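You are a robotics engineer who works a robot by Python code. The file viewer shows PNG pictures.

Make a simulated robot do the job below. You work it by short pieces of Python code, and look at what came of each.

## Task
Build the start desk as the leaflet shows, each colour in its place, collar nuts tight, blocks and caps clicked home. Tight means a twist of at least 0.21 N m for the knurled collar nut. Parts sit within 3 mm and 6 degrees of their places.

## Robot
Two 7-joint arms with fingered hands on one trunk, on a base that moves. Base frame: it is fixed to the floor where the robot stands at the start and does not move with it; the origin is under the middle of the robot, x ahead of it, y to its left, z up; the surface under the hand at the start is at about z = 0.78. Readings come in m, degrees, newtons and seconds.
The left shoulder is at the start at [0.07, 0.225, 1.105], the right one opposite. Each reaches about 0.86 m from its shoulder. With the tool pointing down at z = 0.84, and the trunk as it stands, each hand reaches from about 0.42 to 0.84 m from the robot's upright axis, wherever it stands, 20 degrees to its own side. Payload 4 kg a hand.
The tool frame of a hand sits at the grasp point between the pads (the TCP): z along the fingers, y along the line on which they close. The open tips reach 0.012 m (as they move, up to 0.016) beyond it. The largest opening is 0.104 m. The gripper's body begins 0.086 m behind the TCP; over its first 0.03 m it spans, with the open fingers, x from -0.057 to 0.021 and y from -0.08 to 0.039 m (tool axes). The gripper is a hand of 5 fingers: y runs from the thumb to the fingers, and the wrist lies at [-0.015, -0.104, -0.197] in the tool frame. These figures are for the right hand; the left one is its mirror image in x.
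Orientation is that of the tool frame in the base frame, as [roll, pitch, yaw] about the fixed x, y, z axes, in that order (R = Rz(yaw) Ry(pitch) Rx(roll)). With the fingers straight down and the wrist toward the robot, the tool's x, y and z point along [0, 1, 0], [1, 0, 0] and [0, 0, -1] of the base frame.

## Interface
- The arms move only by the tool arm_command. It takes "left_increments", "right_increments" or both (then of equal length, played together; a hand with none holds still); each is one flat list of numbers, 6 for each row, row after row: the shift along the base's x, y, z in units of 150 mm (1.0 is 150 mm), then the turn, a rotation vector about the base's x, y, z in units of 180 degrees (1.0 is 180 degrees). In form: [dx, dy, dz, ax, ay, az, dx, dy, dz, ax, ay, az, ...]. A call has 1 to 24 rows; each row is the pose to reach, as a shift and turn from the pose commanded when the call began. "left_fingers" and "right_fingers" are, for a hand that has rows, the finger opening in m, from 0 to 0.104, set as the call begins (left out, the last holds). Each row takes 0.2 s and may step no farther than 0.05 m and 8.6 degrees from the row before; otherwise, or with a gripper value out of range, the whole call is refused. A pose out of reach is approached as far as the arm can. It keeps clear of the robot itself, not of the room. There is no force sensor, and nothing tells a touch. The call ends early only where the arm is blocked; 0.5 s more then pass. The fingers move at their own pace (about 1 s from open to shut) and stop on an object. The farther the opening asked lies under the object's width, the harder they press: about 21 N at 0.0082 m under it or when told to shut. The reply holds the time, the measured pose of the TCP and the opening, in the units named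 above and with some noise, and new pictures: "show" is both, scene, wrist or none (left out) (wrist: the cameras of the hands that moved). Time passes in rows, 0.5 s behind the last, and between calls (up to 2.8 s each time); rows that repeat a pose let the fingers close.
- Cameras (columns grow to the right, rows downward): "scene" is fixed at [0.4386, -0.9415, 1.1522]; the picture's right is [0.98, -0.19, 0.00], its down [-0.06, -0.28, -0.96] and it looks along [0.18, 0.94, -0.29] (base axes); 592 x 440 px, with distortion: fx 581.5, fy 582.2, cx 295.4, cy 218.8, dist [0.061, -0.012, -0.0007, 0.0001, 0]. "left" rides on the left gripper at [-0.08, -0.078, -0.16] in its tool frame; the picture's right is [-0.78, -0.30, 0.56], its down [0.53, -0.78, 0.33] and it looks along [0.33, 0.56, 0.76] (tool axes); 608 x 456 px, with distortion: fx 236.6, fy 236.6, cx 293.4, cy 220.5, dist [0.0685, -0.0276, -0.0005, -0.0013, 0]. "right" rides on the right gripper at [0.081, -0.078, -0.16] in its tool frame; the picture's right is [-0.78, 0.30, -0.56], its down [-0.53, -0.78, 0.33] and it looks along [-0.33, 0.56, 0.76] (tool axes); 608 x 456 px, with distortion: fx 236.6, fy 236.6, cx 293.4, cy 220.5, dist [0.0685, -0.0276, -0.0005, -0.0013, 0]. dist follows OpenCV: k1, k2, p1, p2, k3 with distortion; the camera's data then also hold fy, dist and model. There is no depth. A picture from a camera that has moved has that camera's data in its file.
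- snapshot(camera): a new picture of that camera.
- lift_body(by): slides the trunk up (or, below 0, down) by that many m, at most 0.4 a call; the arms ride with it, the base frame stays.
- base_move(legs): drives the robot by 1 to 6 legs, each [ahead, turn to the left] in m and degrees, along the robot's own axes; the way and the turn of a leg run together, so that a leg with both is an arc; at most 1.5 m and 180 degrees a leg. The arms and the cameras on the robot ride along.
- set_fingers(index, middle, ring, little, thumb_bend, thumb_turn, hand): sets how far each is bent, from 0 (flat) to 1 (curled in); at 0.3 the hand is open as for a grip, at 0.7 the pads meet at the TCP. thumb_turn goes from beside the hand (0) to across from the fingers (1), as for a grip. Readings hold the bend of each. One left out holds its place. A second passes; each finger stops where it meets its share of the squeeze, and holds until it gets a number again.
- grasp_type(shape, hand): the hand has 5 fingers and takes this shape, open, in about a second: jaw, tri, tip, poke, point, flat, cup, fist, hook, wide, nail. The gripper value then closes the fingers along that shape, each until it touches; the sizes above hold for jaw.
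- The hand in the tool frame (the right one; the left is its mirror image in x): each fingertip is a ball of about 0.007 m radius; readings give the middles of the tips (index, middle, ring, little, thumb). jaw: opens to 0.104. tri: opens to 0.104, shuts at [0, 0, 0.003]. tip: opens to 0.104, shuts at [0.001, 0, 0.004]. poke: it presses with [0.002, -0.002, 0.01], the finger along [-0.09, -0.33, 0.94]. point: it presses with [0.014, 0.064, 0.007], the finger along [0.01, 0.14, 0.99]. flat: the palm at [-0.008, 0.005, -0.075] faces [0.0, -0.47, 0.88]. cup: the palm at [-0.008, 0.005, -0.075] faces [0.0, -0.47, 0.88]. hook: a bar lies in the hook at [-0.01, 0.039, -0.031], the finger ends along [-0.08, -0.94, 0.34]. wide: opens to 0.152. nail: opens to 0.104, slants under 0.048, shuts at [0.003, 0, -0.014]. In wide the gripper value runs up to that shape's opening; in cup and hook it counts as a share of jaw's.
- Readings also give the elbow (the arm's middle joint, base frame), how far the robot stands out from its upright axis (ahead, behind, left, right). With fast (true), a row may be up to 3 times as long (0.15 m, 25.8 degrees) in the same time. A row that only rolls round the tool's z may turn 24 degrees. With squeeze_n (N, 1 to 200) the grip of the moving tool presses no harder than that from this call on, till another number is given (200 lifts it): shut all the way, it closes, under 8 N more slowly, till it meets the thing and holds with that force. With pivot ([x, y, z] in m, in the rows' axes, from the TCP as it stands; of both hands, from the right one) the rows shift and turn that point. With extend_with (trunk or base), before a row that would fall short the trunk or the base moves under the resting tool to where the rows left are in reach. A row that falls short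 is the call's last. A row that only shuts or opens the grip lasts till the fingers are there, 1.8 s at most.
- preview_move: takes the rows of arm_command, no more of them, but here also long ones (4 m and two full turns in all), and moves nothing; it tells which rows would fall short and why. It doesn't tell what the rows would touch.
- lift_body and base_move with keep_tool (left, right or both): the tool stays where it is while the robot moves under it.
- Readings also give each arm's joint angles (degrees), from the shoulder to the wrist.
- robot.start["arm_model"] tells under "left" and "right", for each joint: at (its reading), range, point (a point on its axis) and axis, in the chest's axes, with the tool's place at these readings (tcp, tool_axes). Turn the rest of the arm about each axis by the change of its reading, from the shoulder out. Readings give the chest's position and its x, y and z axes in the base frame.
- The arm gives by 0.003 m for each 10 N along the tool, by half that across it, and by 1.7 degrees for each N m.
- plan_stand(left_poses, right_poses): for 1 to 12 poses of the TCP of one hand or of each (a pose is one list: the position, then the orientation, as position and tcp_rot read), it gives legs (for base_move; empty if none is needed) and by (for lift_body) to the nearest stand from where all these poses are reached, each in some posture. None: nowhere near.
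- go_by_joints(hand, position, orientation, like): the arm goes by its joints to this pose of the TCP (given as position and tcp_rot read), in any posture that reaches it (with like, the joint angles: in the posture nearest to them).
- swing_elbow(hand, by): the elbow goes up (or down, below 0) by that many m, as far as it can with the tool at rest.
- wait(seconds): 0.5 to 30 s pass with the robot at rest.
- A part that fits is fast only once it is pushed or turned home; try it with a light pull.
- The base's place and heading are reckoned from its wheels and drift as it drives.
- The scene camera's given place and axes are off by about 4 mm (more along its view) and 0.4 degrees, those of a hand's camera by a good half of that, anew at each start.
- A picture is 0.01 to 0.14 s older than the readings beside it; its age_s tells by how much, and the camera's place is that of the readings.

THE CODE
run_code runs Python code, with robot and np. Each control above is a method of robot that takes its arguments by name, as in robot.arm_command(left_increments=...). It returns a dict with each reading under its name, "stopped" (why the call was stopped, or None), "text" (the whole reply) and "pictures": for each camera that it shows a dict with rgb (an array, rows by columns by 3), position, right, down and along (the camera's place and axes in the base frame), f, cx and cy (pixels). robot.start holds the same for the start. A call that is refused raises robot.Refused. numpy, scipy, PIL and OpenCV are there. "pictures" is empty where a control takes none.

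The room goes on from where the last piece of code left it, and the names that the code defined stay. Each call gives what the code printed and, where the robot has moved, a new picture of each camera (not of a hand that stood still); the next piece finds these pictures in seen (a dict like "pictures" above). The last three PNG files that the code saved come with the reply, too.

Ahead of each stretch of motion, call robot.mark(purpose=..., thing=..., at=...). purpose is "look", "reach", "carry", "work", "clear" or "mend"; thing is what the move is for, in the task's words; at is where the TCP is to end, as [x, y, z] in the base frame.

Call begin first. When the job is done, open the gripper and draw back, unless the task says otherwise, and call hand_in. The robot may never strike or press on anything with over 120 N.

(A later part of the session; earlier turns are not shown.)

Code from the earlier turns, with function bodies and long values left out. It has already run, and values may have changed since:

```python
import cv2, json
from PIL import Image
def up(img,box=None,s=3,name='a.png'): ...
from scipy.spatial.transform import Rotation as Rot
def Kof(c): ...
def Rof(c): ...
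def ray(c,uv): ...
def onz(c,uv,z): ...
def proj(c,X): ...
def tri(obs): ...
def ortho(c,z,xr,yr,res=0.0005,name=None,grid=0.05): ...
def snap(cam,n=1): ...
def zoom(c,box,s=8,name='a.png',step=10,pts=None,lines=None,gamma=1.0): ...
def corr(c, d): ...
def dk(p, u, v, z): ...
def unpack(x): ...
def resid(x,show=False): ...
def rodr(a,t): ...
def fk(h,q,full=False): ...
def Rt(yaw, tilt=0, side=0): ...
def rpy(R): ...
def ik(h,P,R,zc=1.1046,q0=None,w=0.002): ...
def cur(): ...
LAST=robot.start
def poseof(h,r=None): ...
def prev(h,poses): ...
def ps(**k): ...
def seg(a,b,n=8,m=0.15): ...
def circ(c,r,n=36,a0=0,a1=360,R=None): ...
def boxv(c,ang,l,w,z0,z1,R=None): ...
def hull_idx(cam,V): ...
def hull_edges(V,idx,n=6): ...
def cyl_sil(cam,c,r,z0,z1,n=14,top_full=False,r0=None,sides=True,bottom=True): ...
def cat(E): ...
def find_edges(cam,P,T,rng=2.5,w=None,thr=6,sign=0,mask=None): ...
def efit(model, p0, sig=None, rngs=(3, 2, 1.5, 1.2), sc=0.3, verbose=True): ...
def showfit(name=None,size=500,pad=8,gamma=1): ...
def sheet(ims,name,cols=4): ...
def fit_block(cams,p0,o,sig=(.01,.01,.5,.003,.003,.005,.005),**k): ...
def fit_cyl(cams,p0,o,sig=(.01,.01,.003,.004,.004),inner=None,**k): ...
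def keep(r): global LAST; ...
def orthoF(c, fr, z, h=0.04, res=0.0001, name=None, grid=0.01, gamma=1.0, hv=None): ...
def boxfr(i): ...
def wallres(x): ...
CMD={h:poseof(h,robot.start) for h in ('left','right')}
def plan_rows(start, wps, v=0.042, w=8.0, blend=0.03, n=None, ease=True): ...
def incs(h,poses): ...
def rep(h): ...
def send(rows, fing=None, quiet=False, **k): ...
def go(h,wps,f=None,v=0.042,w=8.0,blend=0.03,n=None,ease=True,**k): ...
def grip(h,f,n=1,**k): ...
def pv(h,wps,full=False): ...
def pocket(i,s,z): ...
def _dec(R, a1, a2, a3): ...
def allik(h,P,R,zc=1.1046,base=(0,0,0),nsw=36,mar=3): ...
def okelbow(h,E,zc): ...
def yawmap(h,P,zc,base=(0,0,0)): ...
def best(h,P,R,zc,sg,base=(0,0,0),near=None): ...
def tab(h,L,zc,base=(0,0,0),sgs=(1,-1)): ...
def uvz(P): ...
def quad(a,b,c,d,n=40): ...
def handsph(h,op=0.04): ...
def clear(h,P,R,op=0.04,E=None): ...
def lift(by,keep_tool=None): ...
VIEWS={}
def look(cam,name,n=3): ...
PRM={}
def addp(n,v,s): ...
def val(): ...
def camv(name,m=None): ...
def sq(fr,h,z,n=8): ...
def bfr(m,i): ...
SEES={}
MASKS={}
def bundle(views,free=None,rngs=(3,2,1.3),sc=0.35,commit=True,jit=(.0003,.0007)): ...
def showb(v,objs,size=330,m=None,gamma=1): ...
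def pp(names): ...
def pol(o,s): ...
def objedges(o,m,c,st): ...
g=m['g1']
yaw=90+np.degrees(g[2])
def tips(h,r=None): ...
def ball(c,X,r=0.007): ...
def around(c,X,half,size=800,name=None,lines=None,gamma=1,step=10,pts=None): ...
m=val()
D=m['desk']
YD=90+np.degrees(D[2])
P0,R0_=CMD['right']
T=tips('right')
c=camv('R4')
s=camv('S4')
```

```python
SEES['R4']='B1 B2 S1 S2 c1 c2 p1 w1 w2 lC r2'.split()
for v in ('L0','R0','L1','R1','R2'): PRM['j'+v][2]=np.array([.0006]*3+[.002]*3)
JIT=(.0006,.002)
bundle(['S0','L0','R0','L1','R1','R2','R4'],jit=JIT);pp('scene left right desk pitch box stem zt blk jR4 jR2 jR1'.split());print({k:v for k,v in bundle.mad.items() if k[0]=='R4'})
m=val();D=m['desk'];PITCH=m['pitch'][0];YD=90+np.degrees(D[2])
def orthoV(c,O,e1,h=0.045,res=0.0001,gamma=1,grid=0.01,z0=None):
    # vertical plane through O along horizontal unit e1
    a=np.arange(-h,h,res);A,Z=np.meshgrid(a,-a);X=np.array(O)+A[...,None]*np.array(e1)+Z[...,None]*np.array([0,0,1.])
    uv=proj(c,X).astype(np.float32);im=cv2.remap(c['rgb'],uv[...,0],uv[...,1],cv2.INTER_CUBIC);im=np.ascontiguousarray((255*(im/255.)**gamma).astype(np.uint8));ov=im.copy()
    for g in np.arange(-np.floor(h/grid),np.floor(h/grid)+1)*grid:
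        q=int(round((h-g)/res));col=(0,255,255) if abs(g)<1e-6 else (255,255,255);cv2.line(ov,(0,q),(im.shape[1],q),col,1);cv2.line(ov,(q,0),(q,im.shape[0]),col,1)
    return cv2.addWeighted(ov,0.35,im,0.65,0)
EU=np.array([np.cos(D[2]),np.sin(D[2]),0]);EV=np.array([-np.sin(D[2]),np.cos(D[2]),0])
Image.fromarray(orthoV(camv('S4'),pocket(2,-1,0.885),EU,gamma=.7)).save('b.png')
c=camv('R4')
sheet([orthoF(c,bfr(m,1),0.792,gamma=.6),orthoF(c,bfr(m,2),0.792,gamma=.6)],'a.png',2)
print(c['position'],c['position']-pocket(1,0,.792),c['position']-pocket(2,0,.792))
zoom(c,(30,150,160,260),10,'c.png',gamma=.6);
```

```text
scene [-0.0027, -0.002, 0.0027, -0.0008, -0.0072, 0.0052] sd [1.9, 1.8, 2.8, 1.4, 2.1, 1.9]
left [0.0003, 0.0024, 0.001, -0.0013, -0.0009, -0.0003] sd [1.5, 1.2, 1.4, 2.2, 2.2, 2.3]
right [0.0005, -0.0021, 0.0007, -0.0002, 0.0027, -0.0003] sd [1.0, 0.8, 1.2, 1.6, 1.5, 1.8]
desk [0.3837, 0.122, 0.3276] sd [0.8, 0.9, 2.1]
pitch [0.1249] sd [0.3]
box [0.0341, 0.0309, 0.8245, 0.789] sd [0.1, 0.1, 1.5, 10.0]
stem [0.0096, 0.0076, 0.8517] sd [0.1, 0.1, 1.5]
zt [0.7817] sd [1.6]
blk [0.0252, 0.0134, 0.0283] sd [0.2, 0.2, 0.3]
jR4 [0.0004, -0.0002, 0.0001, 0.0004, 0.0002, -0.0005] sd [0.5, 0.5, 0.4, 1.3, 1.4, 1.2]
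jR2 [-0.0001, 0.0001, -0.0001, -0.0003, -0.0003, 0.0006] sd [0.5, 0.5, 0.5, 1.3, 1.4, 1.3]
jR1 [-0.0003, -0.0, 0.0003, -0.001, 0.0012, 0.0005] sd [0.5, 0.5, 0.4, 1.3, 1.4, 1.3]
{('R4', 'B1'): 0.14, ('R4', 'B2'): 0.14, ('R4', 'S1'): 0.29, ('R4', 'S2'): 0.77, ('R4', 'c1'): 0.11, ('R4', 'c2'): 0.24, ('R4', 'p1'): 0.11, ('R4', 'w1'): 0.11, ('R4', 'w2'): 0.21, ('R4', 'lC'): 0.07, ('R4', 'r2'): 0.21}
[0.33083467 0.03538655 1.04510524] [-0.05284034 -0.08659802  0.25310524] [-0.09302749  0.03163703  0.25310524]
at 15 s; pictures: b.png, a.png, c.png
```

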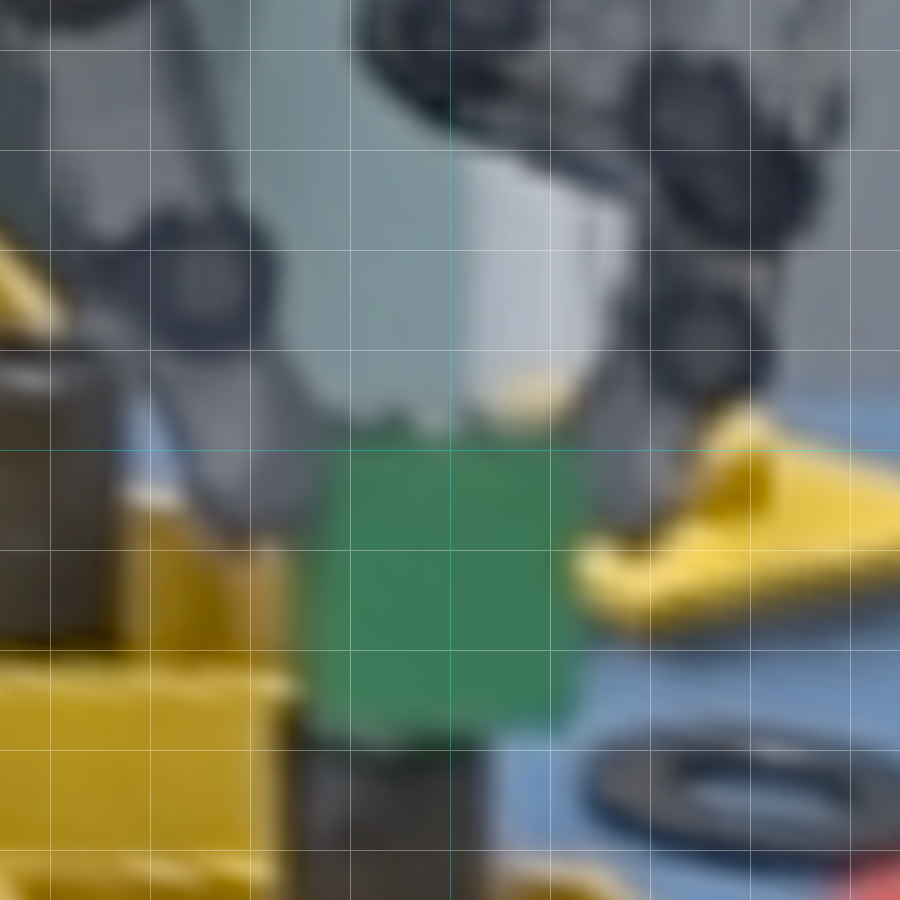

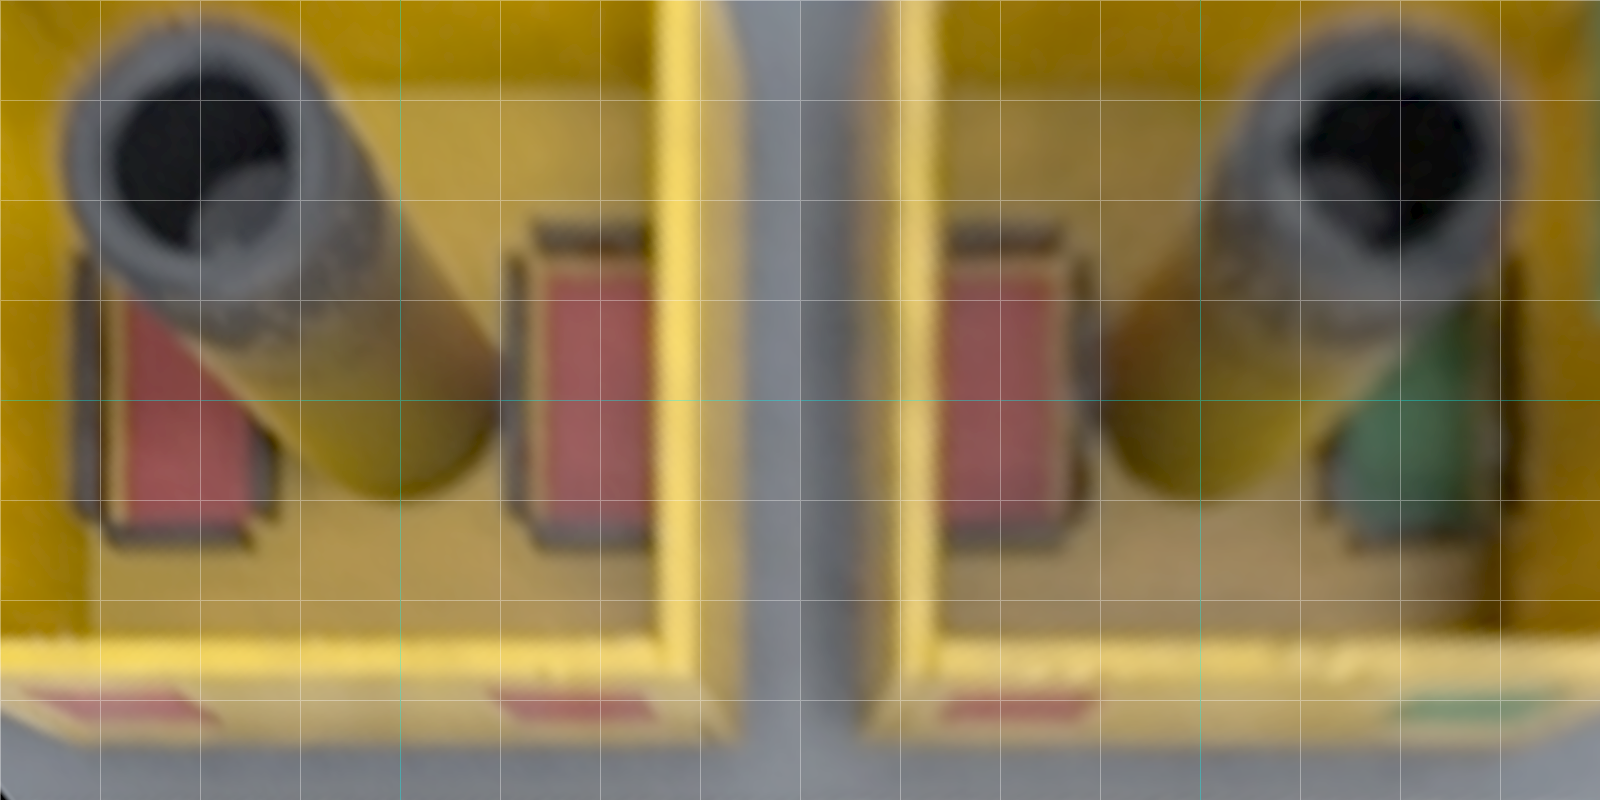

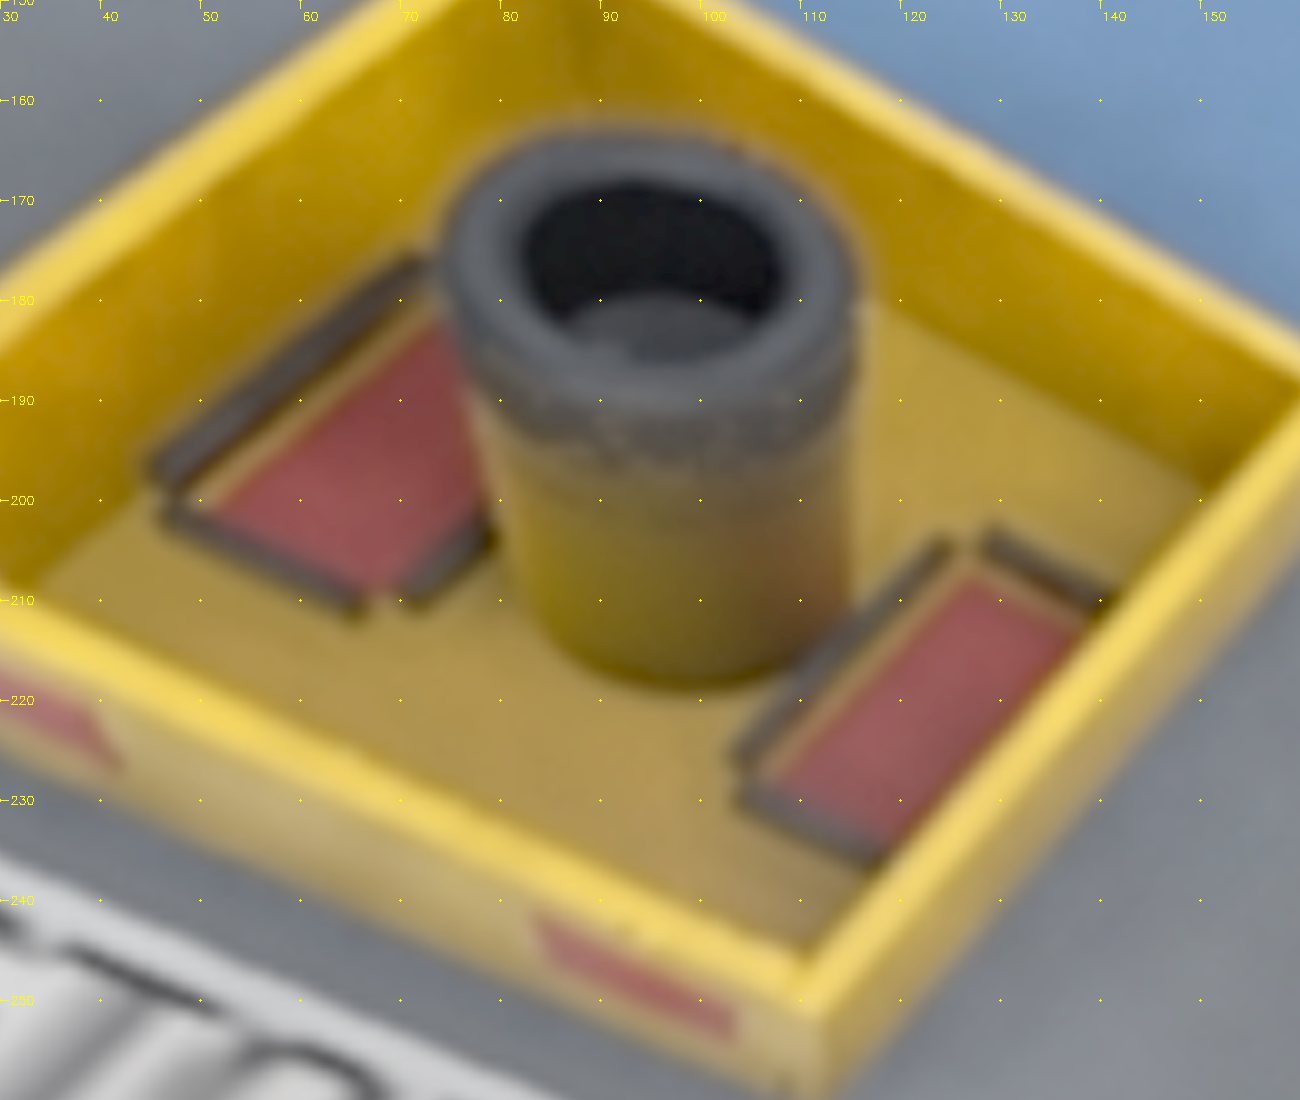

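```python
def fingermask(c,h,r=None,grow=1.0):
    # True where no finger is expected
    r=r or c.get('read',LAST);P,R=poseof(h,r);T=np.array(r[h+'_fingertips']);H,W=c['rgb'].shape[:2];M=np.ones((H,W),np.uint8)
    for tip,d,rad in ((T[0],np.array([0,.42,-.9]),.0062),(T[4],np.array([0,-.42,-.9]),.008)):
        for s in np.arange(0,0.035,0.003):
            X=R@(tip+d*s)+P;u=proj(c,X)
            if u[0]>-1000: cv2.fillConvexPoly(M,np.round(ball(c,X,rad*grow+0.001*(s>0.01))).astype(np.int32),0)
    return M.astype(bool)
BL=np.array([0.0255,0.0136,0.0283])
def blkV(p):
    V=boxv([0,0],0,BL[0],BL[1],-BL[2],0);R=Rot.from_euler('ZYX',p[3:6]).as_matrix();return V@R.T+p[:3],R
def fit_held_block(views,p0,col,h,sig=(.004,.004,.001,.2,.1,.2),masks=None,rngs=(3,2,1.5,1.2),lab=True):
    cams=[camv(v) for v in views];masks=masks or [fingermask(c,h) for c in cams]
    idx=[hull_idx(c,blkV(np.array(p0))[0]) for c in cams]
    def mod(p):
        V,R=blkV(p);out=[]
        for c,i,mk in zip(cams,idx,masks):
            out.append((c,cat(hull_edges(V,i,8)),dict(w=[-.5,1,-.5] if col=='g' else [1,-.8,-.2],sign=-1,mask=mk,thr=4)))
            if c['cam']!='scene' and lab:
                C=np.array([[a*LAB[0],b*LAB[1],LAB[2]] for a,b in ((1,1),(-1,1),(-1,-1),(1,-1))])@R.T+p[:3]
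                out.append((c,cat([seg(C[k],C[(k+1)%4],3,.25) for k in range(4)]),dict(w=[.5,0,.5] if col=='g' else [0,.5,.5],sign=1,mask=mk)))
        return out
    return efit(mod,p0,sig,rngs=rngs)
# size of the white label from standing blocks
def labmod(p):
    out=[]
    for v,o in (('R1','g1'),('R2','g1'),('R1','r2'),('R0','r1'),('R0','r2')):
        b=m[o];C=[dk(b,a*p[0],s*p[1],m['zt'][0]+BL[2]+p[2]) for a,s in ((1,1),(-1,1),(-1,-1),(1,-1))]
        out.append((camv(v),cat([seg(C[k],C[(k+1)%4],3,.25) for k in range(4)]),dict(w=[.5,0,.5] if o[0]=='g' else [0,.5,.5],sign=1)))
    return out
LAB=efit(labmod,[0.0025,0.0035,0.0005],[.001,.001,.001],rngs=(1.5,1,1))
P,R=poseof('right')
p=fit_held_block(['R4'],[P[0],P[1],P[2]+0.0015,D[2],0,0],'g','right',sig=(.004,.004,.0005,.2,.05,.1));a=showfit(size=500,gamma=.7)
def relpk(p,i,s):
    V,R=blkV(p);b=V[:4].mean(0);t=p[:3];k=pocket(i,s,0.792)
    f=lambda x:np.round([(x-k)@EU*1000,(x-k)@EV*1000,(x[2]-k[2])*1000],1).tolist()
    print('bottom uvz',f(b),'top',f(t),'yaw %.1f pitch %.1f roll %.1f'%(np.degrees(p[3]-D[2]),np.degrees(p[4]),np.degrees(p[5])))
relpk(p,2,-1)
p=fit_held_block(['R4','S4'],p,'g','right',sig=(.004,.004,.001,.2,.1,.2));relpk(p,2,-1)
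sheet([a,showfit(size=500,gamma=.7)],'a.png',3)
```

```text
fit [0.0027, 0.0032, 0.0002] sd [0.0001, 0.0001, 0.0001] n 60 mad 0.17
fit [0.4296, -0.0154, 0.8865, 0.3059, 0.0112, -0.0427] sd [0.0003, 0.0002, 0.0005, 0.014, 0.0072, 0.0073] n 41 mad 0.23
bottom uvz [-1.1, -0.2, 66.2] top [-0.7, 1.0, 94.5] yaw -1.2 pitch 0.6 roll -2.4
fit [0.4291, -0.0151, 0.8874, 0.2837, 0.0032, -0.0434] sd [0.0001, 0.0001, 0.0002, 0.0128, 0.0065, 0.0069] n 62 mad 0.24
bottom uvz [-1.3, 0.2, 67.1] top [-1.1, 1.4, 95.4] yaw -2.5 pitch 0.2 roll -2.5
at 15 s; pictures: a.png
```

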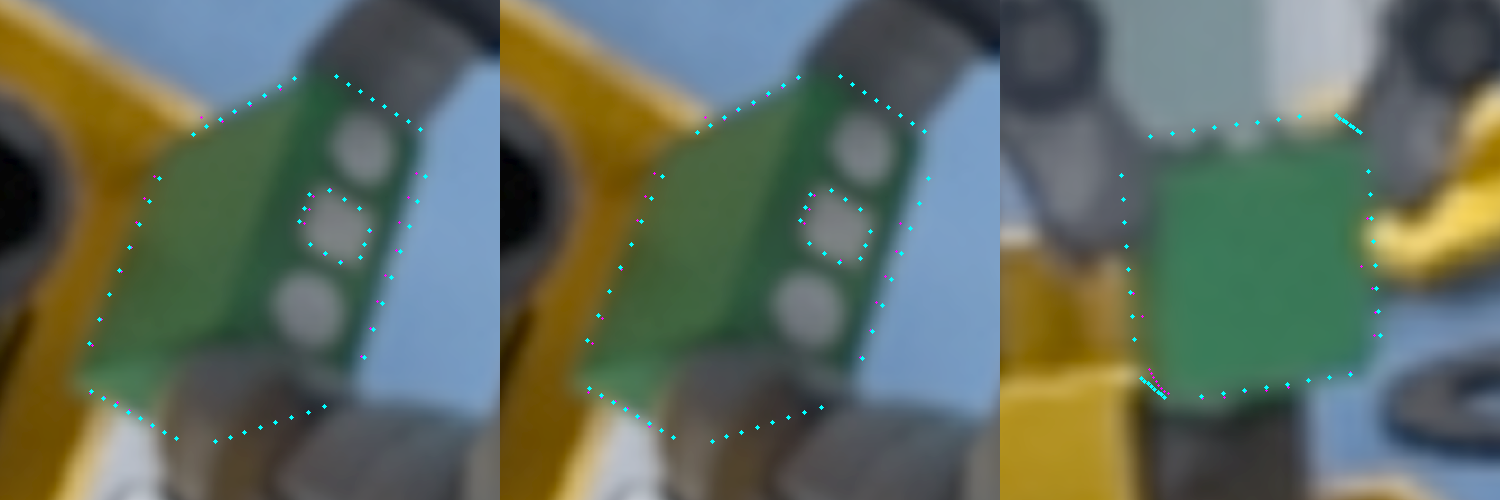

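```python
P,R=CMD['right'];P=P+EU*0.0012-EV*0.0004;R=Rt(YD+1.5)
go('right',[([P[0],P[1],0.87],R),([P[0],P[1],0.8265],R)],v=0.018,blend=0.005)
c=look('right','R5');s=look('scene','S5')
def reg(v,objs,show=False):
    SEES[v]=objs.split() if isinstance(objs,str) else objs
    MASKS[v]=handmask(VIEWS[v])
    bundle([v],free=['j'],jit=JIT,rngs=(3,2,1.3));print(v,'jit',np.round(PRM['j'+v][0]*1000,1).tolist(),{k[1]:x for k,x in bundle.mad.items()})
def handmask(c):
    h=c['cam'];M=fingermask(corr(c,val()[h]),h,grow=1.3).astype(np.uint8)
    poly={'right':[(608,456),(440,456),(378,312),(345,325),(300,335),(292,300),(308,262),(308,212),(352,176),(385,182),(515,285),(608,275)],
          'left':[(0,456),(140,456),(150,380),(212,292),(240,318),(285,335),(292,295),(278,255),(278,205),(228,166),(200,175),(70,265),(0,262)]}[h]
    cv2.fillPoly(M,[np.array(poly,np.int32)],0);return M.astype(bool)
reg('R5','B1 B2 S1 c1 c2 w1')
P,R=poseof('right')
p=fit_held_block(['R5'],[P[0],P[1],P[2]+0.002,D[2],0,0],'g','right',sig=(.004,.004,.0005,.2,.02,.02));relpk(p,2,-1)
c=camv('R5');s=camv('S5')
sheet([around(c,pocket(2,-1,.81),45,gamma=.7),around(s,pocket(2,-1,.82),35,gamma=.8)],'a.png',2)
```

```text
right t=16.2 P [0.4318, -0.0157, 0.8261] rpy [179.8, 0.0, 110.2] err mm [-0.2, 1.4, -0.4] deg [0.1, -0.2, -0.1] open 0.0198 q [34, 27, -70, 116, 12, -79, 55] chest 1.225
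R5 jit [0.4, 1.7, -0.8, -2.2, -0.5, -1.3] {'B1': 0.11, 'B2': 0.14, 'S1': 1.08, 'c1': 0.26, 'c2': 0.38, 'w1': 0.15}
fit [0.4314, -0.0143, 0.8281, 0.3982, 0.0309, 0.0149] sd [0.0003, 0.0002, 0.0005, 0.0215, 0.0079, 0.0131] n 24 mad 0.24
bottom uvz [0.4, 1.8, 7.8] top [1.3, 1.5, 36.1] yaw 4.0 pitch 1.8 roll 0.9
at 16 s; pictures: scene, right, a.png
```

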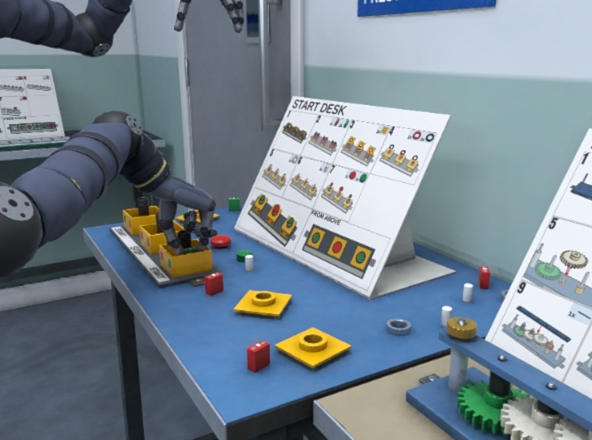

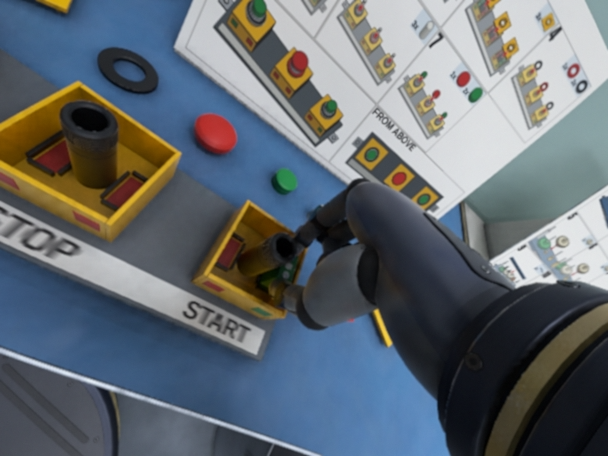

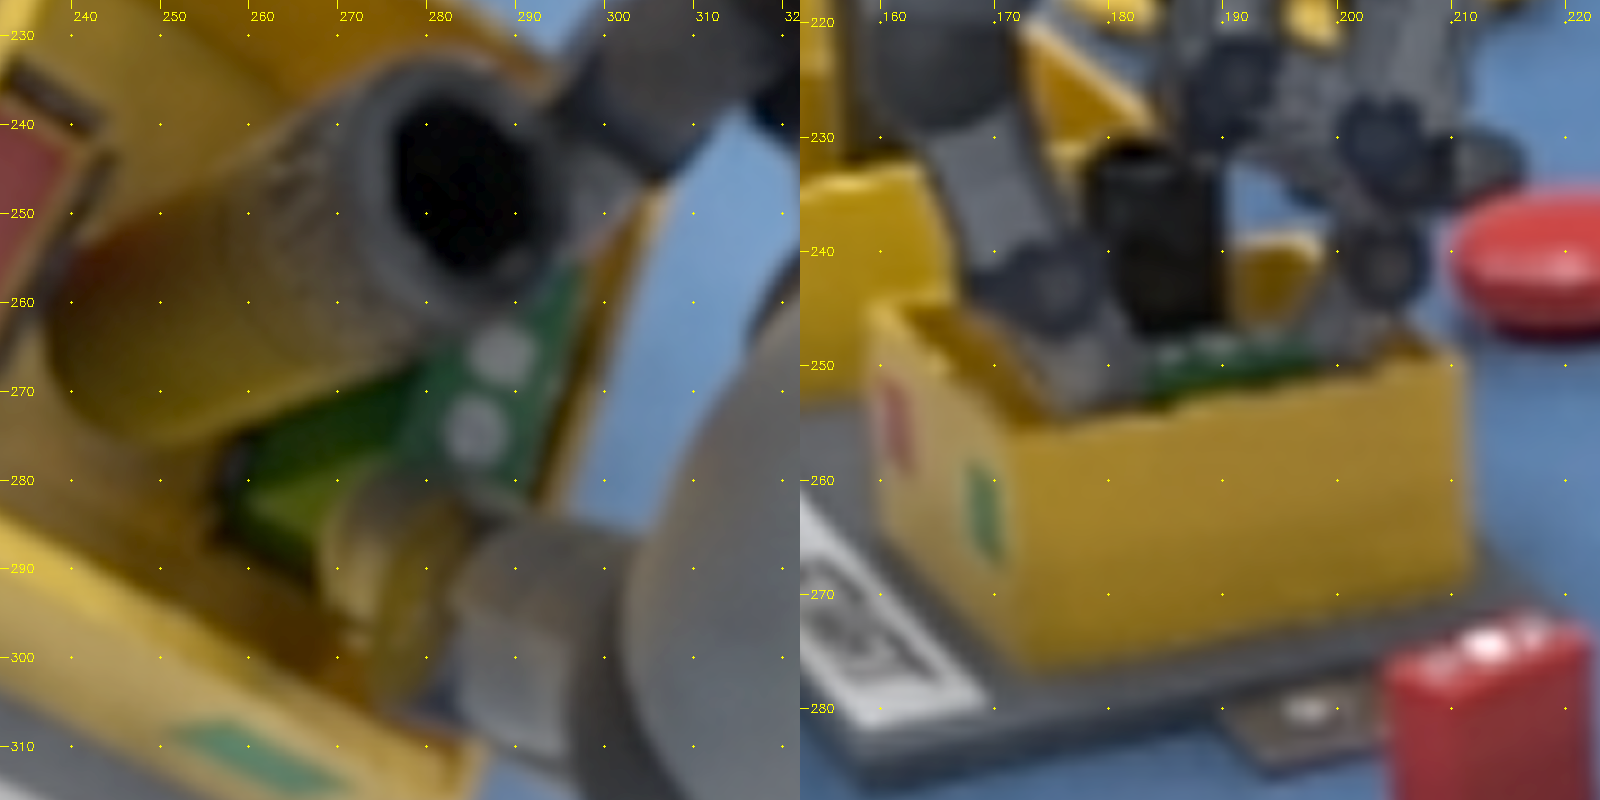

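```python
SEES['R5']='B1 B2 c1 w1'.split();SEES['R4']='B1 B2 S1 c1 p1 w1 w2 lC r2'.split()
ALL=['S0','L0','R0','L1','R1','R2','R4','R5']
def rebundle(extra=(),show='right left desk pitch box stem zt'):
    global m,D,PITCH,YD,EU,EV
    for v in extra:
        if v not in ALL: ALL.append(v)
    bundle(ALL,jit=JIT,rngs=(2,1.5,1.3));pp(show.split()+['j'+v for v in extra if 'j'+v in PRM])
    m=val();D=m['desk'];PITCH=m['pitch'][0];YD=90+np.degrees(D[2])
    EU=np.array([np.cos(D[2]),np.sin(D[2]),0]);EV=np.array([-np.sin(D[2]),np.cos(D[2]),0])
rebundle(['R4','R5'])
def carry(p,v0,v1):
    a,b=camv(v0),camv(v1);Rr=Rof(b).T@Rof(a)
    t=Rr@(p[:3]-a['position'])+b['position'];R=Rr@Rot.from_euler('ZYX',p[3:6]).as_matrix()
    return np.r_[t,Rot.from_matrix(R).as_euler('ZYX')]
def truetcp(v):
    c0=VIEWS[v];h=c0['cam'];P,R=poseof(h,c0['read']);a=corr(c0,val()[h]);b=camv(v);Rr=Rof(b).T@Rof(a)
    return Rr@(P-a['position'])+b['position'],Rr@R
for v in ('R2','R4','R5'): P,R=truetcp(v);print(v,P.round(4),rpy(R).round(2),VIEWS[v]['read']['right_position'],VIEWS[v]['read']['right_tcp_rot'])
P,R=truetcp('R4')
p4=fit_held_block(['R4'],[P[0],P[1],P[2]+0.002,D[2],0,0],'g','right',sig=(.004,.004,.0004,.2,.01,.01));relpk(p4,2,-1)
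p5=carry(p4,'R4','R5');relpk(p5,2,-1)
g=m['g1'];p2=np.array([g[0],g[1],m['zt'][0]+BL[2],g[2],0,0]);print(p2.round(4));p2f=fit_held_block(['R2'],p2,'g','right',sig=(.004,.004,.0004,.2,.01,.01))
relpk(carry(p2,'R2','R5'),2,-1)
def blines(c,p):
    V,R=blkV(p);u=proj(c,V);return [u[[0,1,2,3,0]],u[[4,5,6,7,4]]]+[u[[i,i+4]] for i in range(4)]
def pklines(c,i,s):
    k=pocket(i,s,0);fr=[k[0],k[1],D[2]]
    return [(proj(c,np.array([dk(fr,a*.013,b*.007,.792) for a,b in ((1,1),(-1,1),(-1,-1),(1,-1),(1,1))])),(255,0,255))]
c=camv('R5');sheet([around(c,pocket(2,-1,.81),35,gamma=.6,lines=blines(c,p5)+pklines(c,2,-1)+pklines(c,2,1))],'a.png',1)
```

```text
right [0.0008, -0.0019, 0.0007, -0.0009, 0.0029, 0.0] sd [1.0, 0.8, 1.1, 1.6, 1.4, 1.7]
left [-0.0002, 0.0019, 0.0016, -0.001, -0.0006, 0.0002] sd [1.5, 1.2, 1.4, 2.2, 2.2, 2.2]
desk [0.3844, 0.1223, 0.3266] sd [0.8, 0.8, 2.1]
pitch [0.1249] sd [0.3]
box [0.034, 0.0309, 0.8245, 0.789] sd [0.1, 0.1, 1.5, 10.0]
stem [0.0096, 0.0077, 0.8517] sd [0.1, 0.1, 1.5]
zt [0.7815] sd [1.5]
jR4 [0.0003, -0.0008, 0.0004, 0.0008, 0.0001, -0.0002] sd [0.4, 0.4, 0.4, 1.2, 1.3, 1.1]
jR5 [0.0003, 0.0011, -0.0005, -0.0017, -0.0005, -0.001] sd [0.4, 0.4, 0.4, 1.3, 1.4, 1.3]
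R2 [ 0.4439 -0.2176  0.808 ] [ 1.7990e+02 -1.0000e-01 -1.6134e+02] [0.4439, -0.2174, 0.808] [179.9, -0.1, -161.3]
R4 [ 0.4304 -0.0173  0.8857] [179.57  -0.2  108.73] [0.4294, -0.0178, 0.8855] [179.6, -0.2, 108.7]
R5 [ 0.4308 -0.0168  0.8262] [1.7991e+02 4.0000e-02 1.1020e+02] [0.4318, -0.0157, 0.8261] [179.8, 0.0, 110.2]
fit [0.4297, -0.0151, 0.8874, 0.2785, 0.0037, -0.0179] sd [0.0003, 0.0002, 0.0004, 0.0156, 0.0059, 0.0064] n 38 mad 0.25
bottom uvz [-1.3, 0.7, 67.1] top [-1.2, 1.2, 95.4] yaw -2.8 pitch 0.2 roll -1.0
bottom uvz [1.3, 0.6, 7.8] top [1.5, 1.1, 36.1] yaw -1.3 pitch 0.3 roll -1.1
[ 0.4434 -0.2176  0.8098  1.8956  0.      0.    ]
fit [0.4435, -0.2172, 0.8094, 1.8973, 0.0004, -0.0146] sd [0.0001, 0.0002, 0.0003, 0.0098, 0.0051, 0.0047] n 60 mad 0.11
bottom uvz [-0.1, 1.5, 7.8] top [-0.1, 1.5, 36.1] yaw 1.6 pitch -0.1 roll 0.1
at 16 s; pictures: a.png
```

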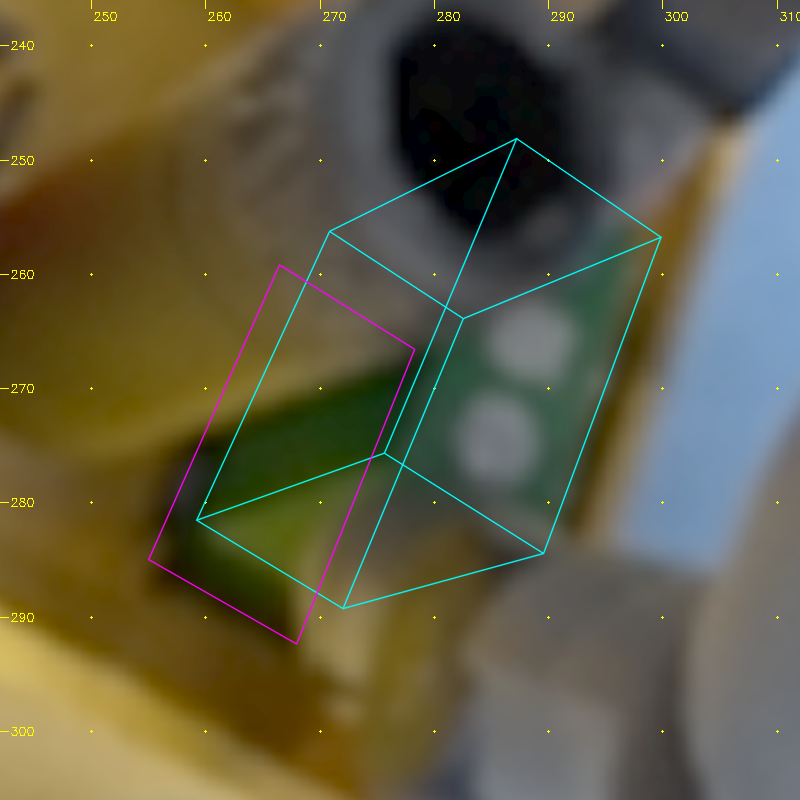

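```python
for v in ('L1','R1','R2','R3','R4','R5'):
    c=VIEWS[v];P,R=poseof(c['cam'],c['read']);print(v,(R.T@(c['position']-P)*1000).round(1),(Rof(c)@R).round(4).ravel()[[0,1,2,6,7,8]])
c=VIEWS['R0'];P,R=poseof('right',robot.start);print((R.T@(c['position']-P)*1000).round(1),(Rof(c)@R).round(4).ravel()[[0,1,2,6,7,8]])
for i in range(3): print(robot.snapshot(camera='right')['pictures']['right']['position'])
print(seen['right']['position'],VIEWS['R5']['position'])
```

```text
L1 [ -81.8  -77.2 -157.9] [-0.7763 -0.2966  0.5563  0.3342  0.5547  0.7621]
R1 [  79.8  -77.8 -159.1] [-0.7758  0.2971 -0.5567 -0.3344  0.5547  0.7619]
R2 [  80.6  -76.  -159. ] [-0.775   0.2944 -0.5592 -0.3383  0.5542  0.7606]
R3 [  80.6  -76.2 -158.8] [-0.7748  0.2935 -0.5601 -0.339   0.5548  0.7597]
R4 [  82.3  -77.6 -159.2] [-0.7747  0.2981 -0.5576 -0.3355  0.5537  0.7622]
R5 [  81.5  -76.  -159.3] [-0.7763  0.2955 -0.5568 -0.3339  0.5564  0.7608]
[  80.2  -79.2 -158.8] [-0.7766  0.2955 -0.5563 -0.3343  0.5551  0.7617]
[0.3318 0.0343 0.9851]
[0.3318 0.0343 0.9851]
[0.3318 0.0343 0.9851]
[0.3318 0.0343 0.9851] [0.3318 0.0343 0.9851]
at 16 s; pictures: none, as the robot has not moved
```

```python
MOUNT={'right':(np.array([0.0808,-0.0773,-0.1591]),np.array([[-0.7762,0.2961,-0.5566],[-0.5342,-0.7770,0.3324],[-0.3342,0.5553,0.7616]]))}
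def _o(R): U,_,Vt=np.linalg.svd(R);return U@Vt
MOUNT['right']=(MOUNT['right'][0],_o(MOUNT['right'][1]))
Mx=np.diag([-1,1,1.]);MOUNT['left']=(Mx@MOUNT['right'][0],Mx@MOUNT['right'][1]@Mx)
def truetcp(v):
    h=VIEWS[v]['cam'];m_=val();b=camv(v);d=m_[h];t,Rm=MOUNT[h]
    c=corr(dict(position=t,right=Rm[0],down=Rm[1],along=Rm[2]),d);R=Rof(b).T@Rof(c)
    return b['position']-R@c['position'],R
def tt(v,h=None):
    h=VIEWS[v]['cam'];P,R=truetcp(v);e=P-CMD[h][0];print(v,'true TCP',P.round(4).tolist(),'minus cmd uvz mm',np.round([e@EU*1e3,e@EV*1e3,e[2]*1e3],1).tolist(),'rot',np.degrees(Rot.from_matrix(R@CMD[h][1].T).as_rotvec()).round(2).tolist())
tt('R5')
robot.mark(purpose='work',thing='green block',at=pocket(2,-1,0.816).tolist())
P,R=CMD['right'];P=P-EU*0.0011-EV*0.0007
send({'right':[(np.r_[P[:2],z],R) for z in (0.8245,0.8215,0.8185,0.8165)]})
c=look('right','R6');s=look('scene','S6');reg('R6','B1 B2 c1 w1');tt('R6');print(LAST['right_fingertips'])
p6=carry(p4,'R4','R6');relpk(p6,2,-1)
c=camv('R6');s=camv('S6')
sheet([around(c,pocket(2,-1,.81),35,gamma=.6,lines=blines(c,p6)+pklines(c,2,-1)),around(s,pocket(2,-1,.82),35,gamma=.8)],'a.png',2)
```

```text
R5 true TCP [0.4319, -0.0157, 0.8264] minus cmd uvz mm [0.4, 1.3, -0.1] rot [0.02, -0.16, -0.06]
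right t=17.2 P [0.4308, -0.0173, 0.8194] rpy [179.5, 0.0, 110.2] err mm [-0.4, 0.8, 2.9] deg [0.2, -0.5, -0.1] open 0.0199 q [34, 28, -70, 116, 11, -77, 55] chest 1.225
R6 jit [0.6, -0.6, -0.6, -1.7, -0.6, -0.3] {'B1': 0.12, 'B2': 0.14, 'c1': 0.23, 'w1': 0.15}
R6 true TCP [0.431, -0.0171, 0.8199] minus cmd uvz mm [0.1, 1.0, 3.4] rot [0.12, -0.49, -0.13]
[[0.0001, 0.0159, 0.004], [-0.0092, -0.0026, -0.059], [-0.0247, -0.0038, -0.0645], [-0.0366, -0.0048, -0.0705], [-0.0006, -0.0181, 0.0019]]
bottom uvz [0.1, -0.5, 1.3] top [0.1, 0.1, 29.6] yaw -1.4 pitch -0.0 roll -1.1
at 17 s; pictures: scene, right, a.png
```

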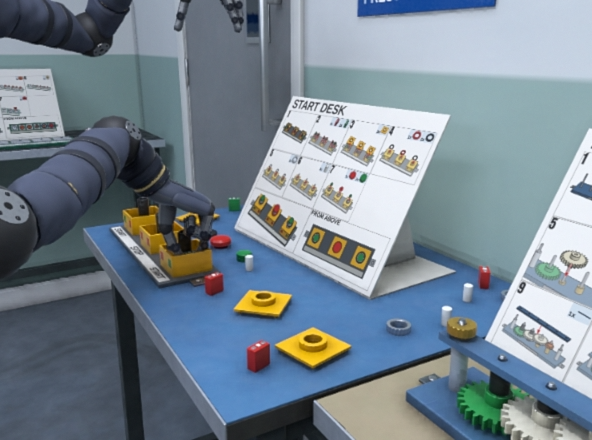

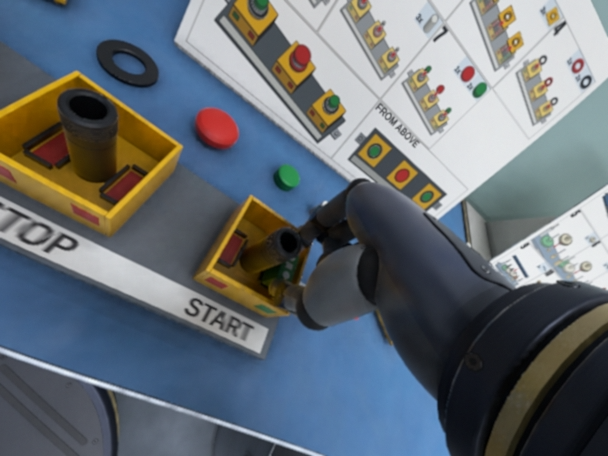

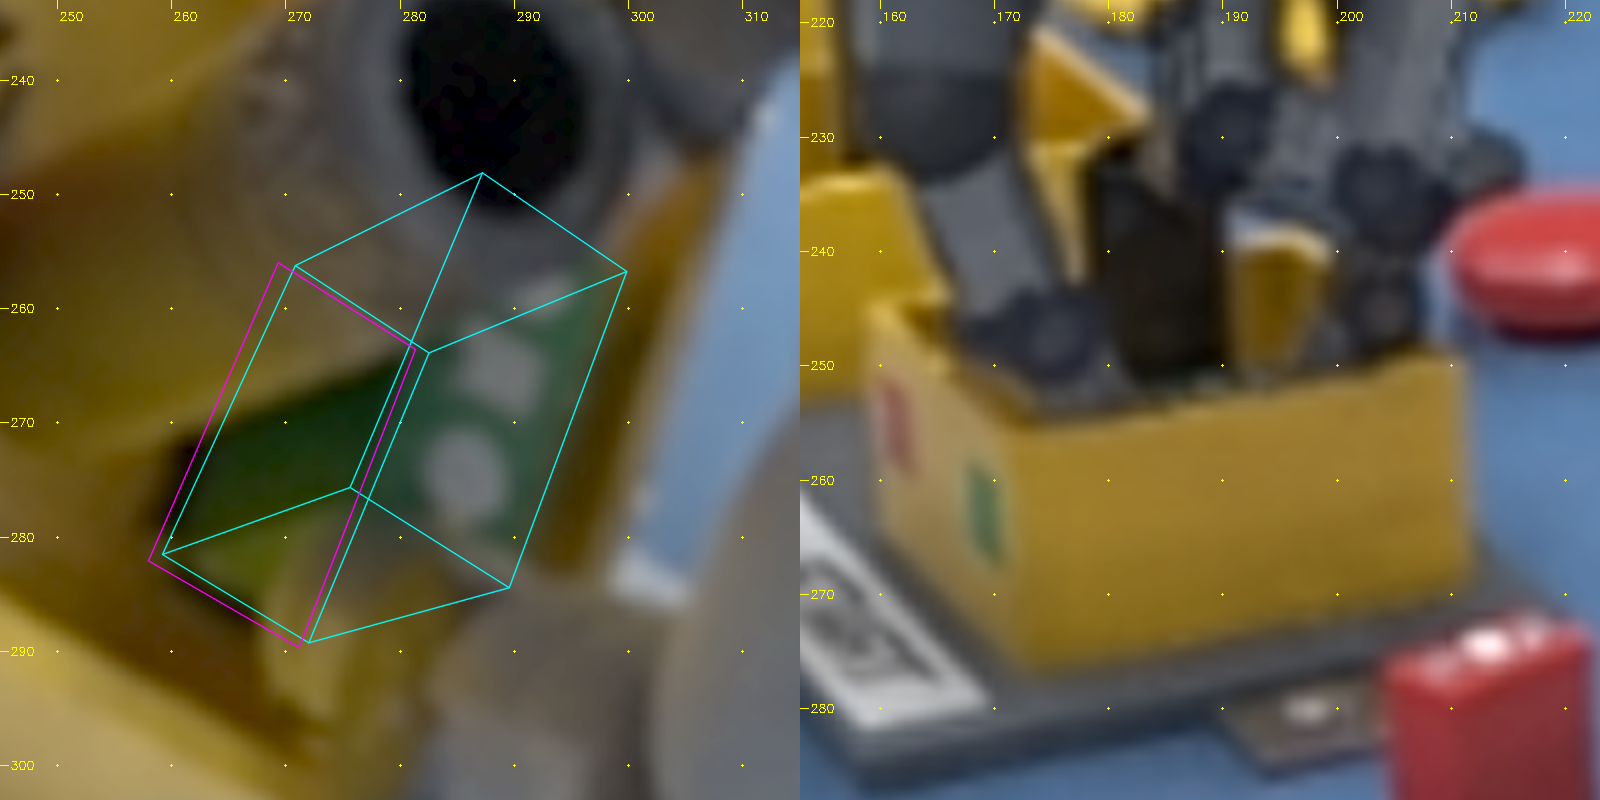

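```python
P,R=CMD['right']
send({'right':[(np.r_[P[:2],z],R) for z in (0.8145,0.8125)]})
c=look('right','R7');s=look('scene','S7');reg('R7','B1 B2 c1 w1');tt('R7');print(LAST['right_fingertips'])
p7=carry(p4,'R4','R7');relpk(p7,2,-1)
def labelpos(v,p,col,z_sig=1e-5):
    # top label + screws -> position of block top from one view (height held, or free with prior)
    c=camv(v)
    def mod(q):
        V,R=blkV(q);o=dict(w=[.5,0,.5] if col=='g' else [0,.5,.5],sign=1,thr=8)
        C=np.array([[a*LAB[0],b*LAB[1],LAB[2]] for a,b in ((1,1),(-1,1),(-1,-1),(1,-1))])@R.T+q[:3]
        return [(c,cat([seg(C[k],C[(k+1)%4],3,.25) for k in range(4)]+[circ(q[:3]+R@[s*SCR[0],0,SCR[2]],SCR[1],10,R=R) for s in (1,-1)]),o)]
    return efit(mod,p,(.003,.003,z_sig,.1,1e-4,1e-4),rngs=(2,1.5,1),verbose=False)
def scrmod(p):
    out=[]
    for v,o in (('R1','g1'),('R2','g1'),('R1','r2'),('R0','r1'),('R0','r2')):
        b=m[o];out.append((camv(v),cat([circ(dk(b,s*p[0],0,m['zt'][0]+BL[2]+p[2]),p[1],10) for s in (1,-1)]),dict(w=[.5,0,.5] if o[0]=='g' else [0,.5,.5],sign=1)))
    return out
SCR=efit(scrmod,[0.008,0.003,0.0007],[.002,.001,.001],rngs=(1.5,1,1))
def zfromlabel(v,i,s,col):
    # height of the top if the block stands over the pocket's middle
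    k=pocket(i,s,0.8205);q=labelpos(v,np.r_[k,D[2],0,0],col);c=camv(v);d=q[:3]-c['position'];d/=d[2]
    t=-((q[:2]-k[:2])@d[:2])/(d[:2]@d[:2]);X=q[:3]+t*d
    print(v,'top z %.4f'%X[2],'side miss mm',np.round([(X-k)@EU*1e3,(X-k)@EV*1e3],1).tolist(),'yaw %.1f'%np.degrees(q[3]-D[2]));return X
zfromlabel('R6',2,-1,'g');zfromlabel('R7',2,-1,'g')
c=camv('R7');s=camv('S7')
sheet([around(c,pocket(2,-1,.81),35,gamma=.6,lines=blines(c,p7)+pklines(c,2,-1)),around(s,pocket(2,-1,.82),35,gamma=.8)],'a.png',2)
```

```text
right t=17.9 P [0.4313, -0.0172, 0.819] rpy [179.1, -0.1, 110.2] err mm [0.1, 0.9, 6.5] deg [0.4, -0.8, -0.1] open 0.0196 q [33, 28, -70, 116, 11, -77, 55] chest 1.224
R7 jit [-0.4, -0.1, 0.8, -1.1, -0.2, 0.6] {'B1': 0.11, 'B2': 0.11, 'c1': 0.19, 'w1': 0.14}
R7 true TCP [0.4316, -0.0171, 0.8195] minus cmd uvz mm [0.7, 0.8, 7.0] rot [0.38, -0.79, -0.03]
[[0.0001, 0.0159, 0.004], [-0.0092, -0.0026, -0.059], [-0.0247, -0.0038, -0.0645], [-0.0366, -0.0048, -0.0705], [0.0007, -0.0194, 0.0022]]
bottom uvz [0.8, -0.6, 0.9] top [0.7, -0.1, 29.1] yaw -1.3 pitch -0.4 roll -1.0
fit [0.008, 0.0029, -0.0] sd [0.0001, 0.0, 0.0001] n 100 mad 0.31
R6 top z 0.8224 side miss mm [0.1, 0.1] yaw 0.5
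R7 top z 0.8226 side miss mm [-0.0, -0.0] yaw 1.5
at 18 s; pictures: scene, a.png
```

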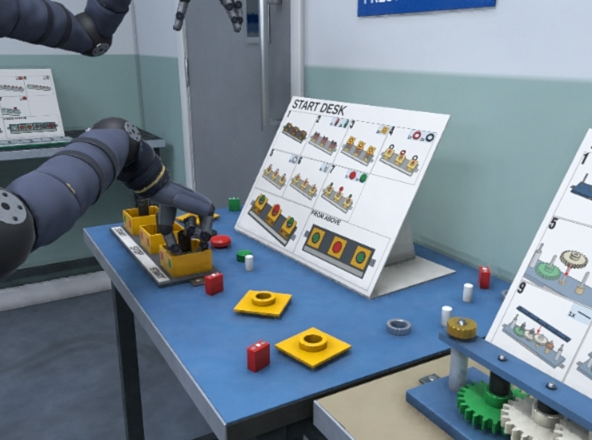

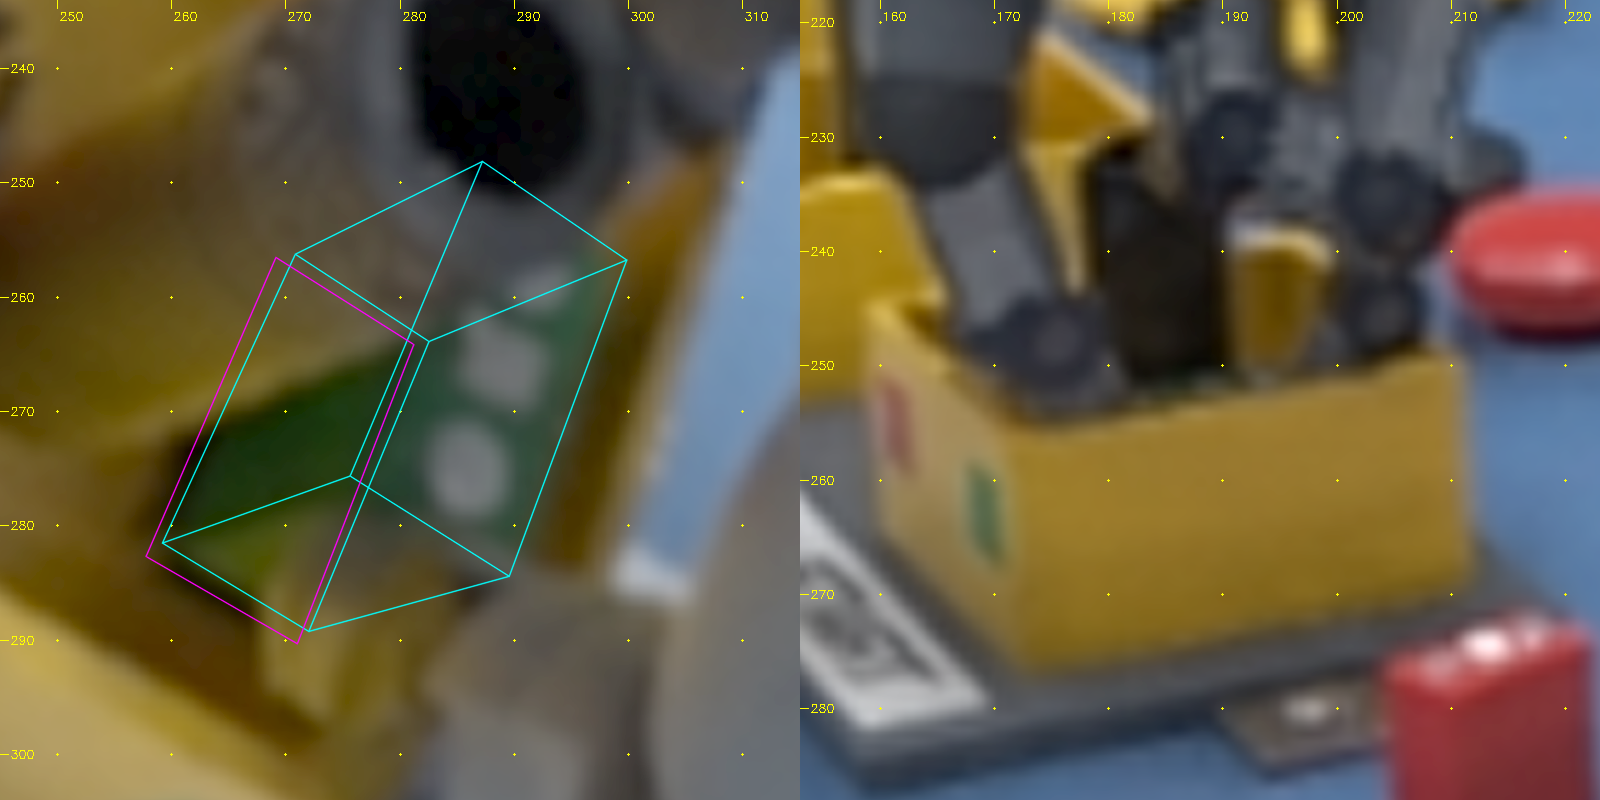

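```python
P,R=CMD['right']
send({'right':[(np.r_[P[:2],z],R) for z in (0.816,0.8185,0.8195,0.8215,0.8235)]},squeeze_n=2.5)
c=look('right','R8');s=look('scene','S8');reg('R8','B1 B2 c1 w1');tt('R8');print(LAST['right_fingertips'])
p8=carry(p4,'R4','R8');relpk(p8,2,-1);zfromlabel('R8',2,-1,'g')
c=camv('R8');s=camv('S8')
sheet([around(c,pocket(2,-1,.81),35,gamma=.6,lines=blines(c,p8)+pklines(c,2,-1)),around(s,pocket(2,-1,.82),35,gamma=.8)],'a.png',2)
```

```text
right t=19.4 P [0.4304, -0.0186, 0.821] rpy [179.8, 0.1, 110.3] err mm [-0.8, -0.5, -2.5] deg [-0.0, -0.2, 0.0] open 0.021 q [34, 28, -69, 116, 12, -78, 55] chest 1.226
R8 jit [0.4, 0.3, 0.8, -0.7, 0.7, -0.5] {'B1': 0.1, 'B2': 0.1, 'c1': 0.18, 'w1': 0.11}
R8 true TCP [0.4305, -0.0182, 0.8224] minus cmd uvz mm [-0.7, 0.1, -1.1] rot [0.02, -0.11, -0.04]
[[0.0006, 0.0187, 0.0047], [-0.009, -0.0034, -0.0538], [-0.0248, -0.0063, -0.0622], [-0.0369, -0.0066, -0.0669], [0.0013, -0.0191, 0.0026]]
bottom uvz [-0.9, -1.3, 3.8] top [-0.7, -0.8, 32.1] yaw -1.3 pitch 0.4 roll -1.1
R8 top z 0.8223 side miss mm [-0.1, -0.1] yaw 1.6
at 19 s; pictures: scene, right, a.png
```

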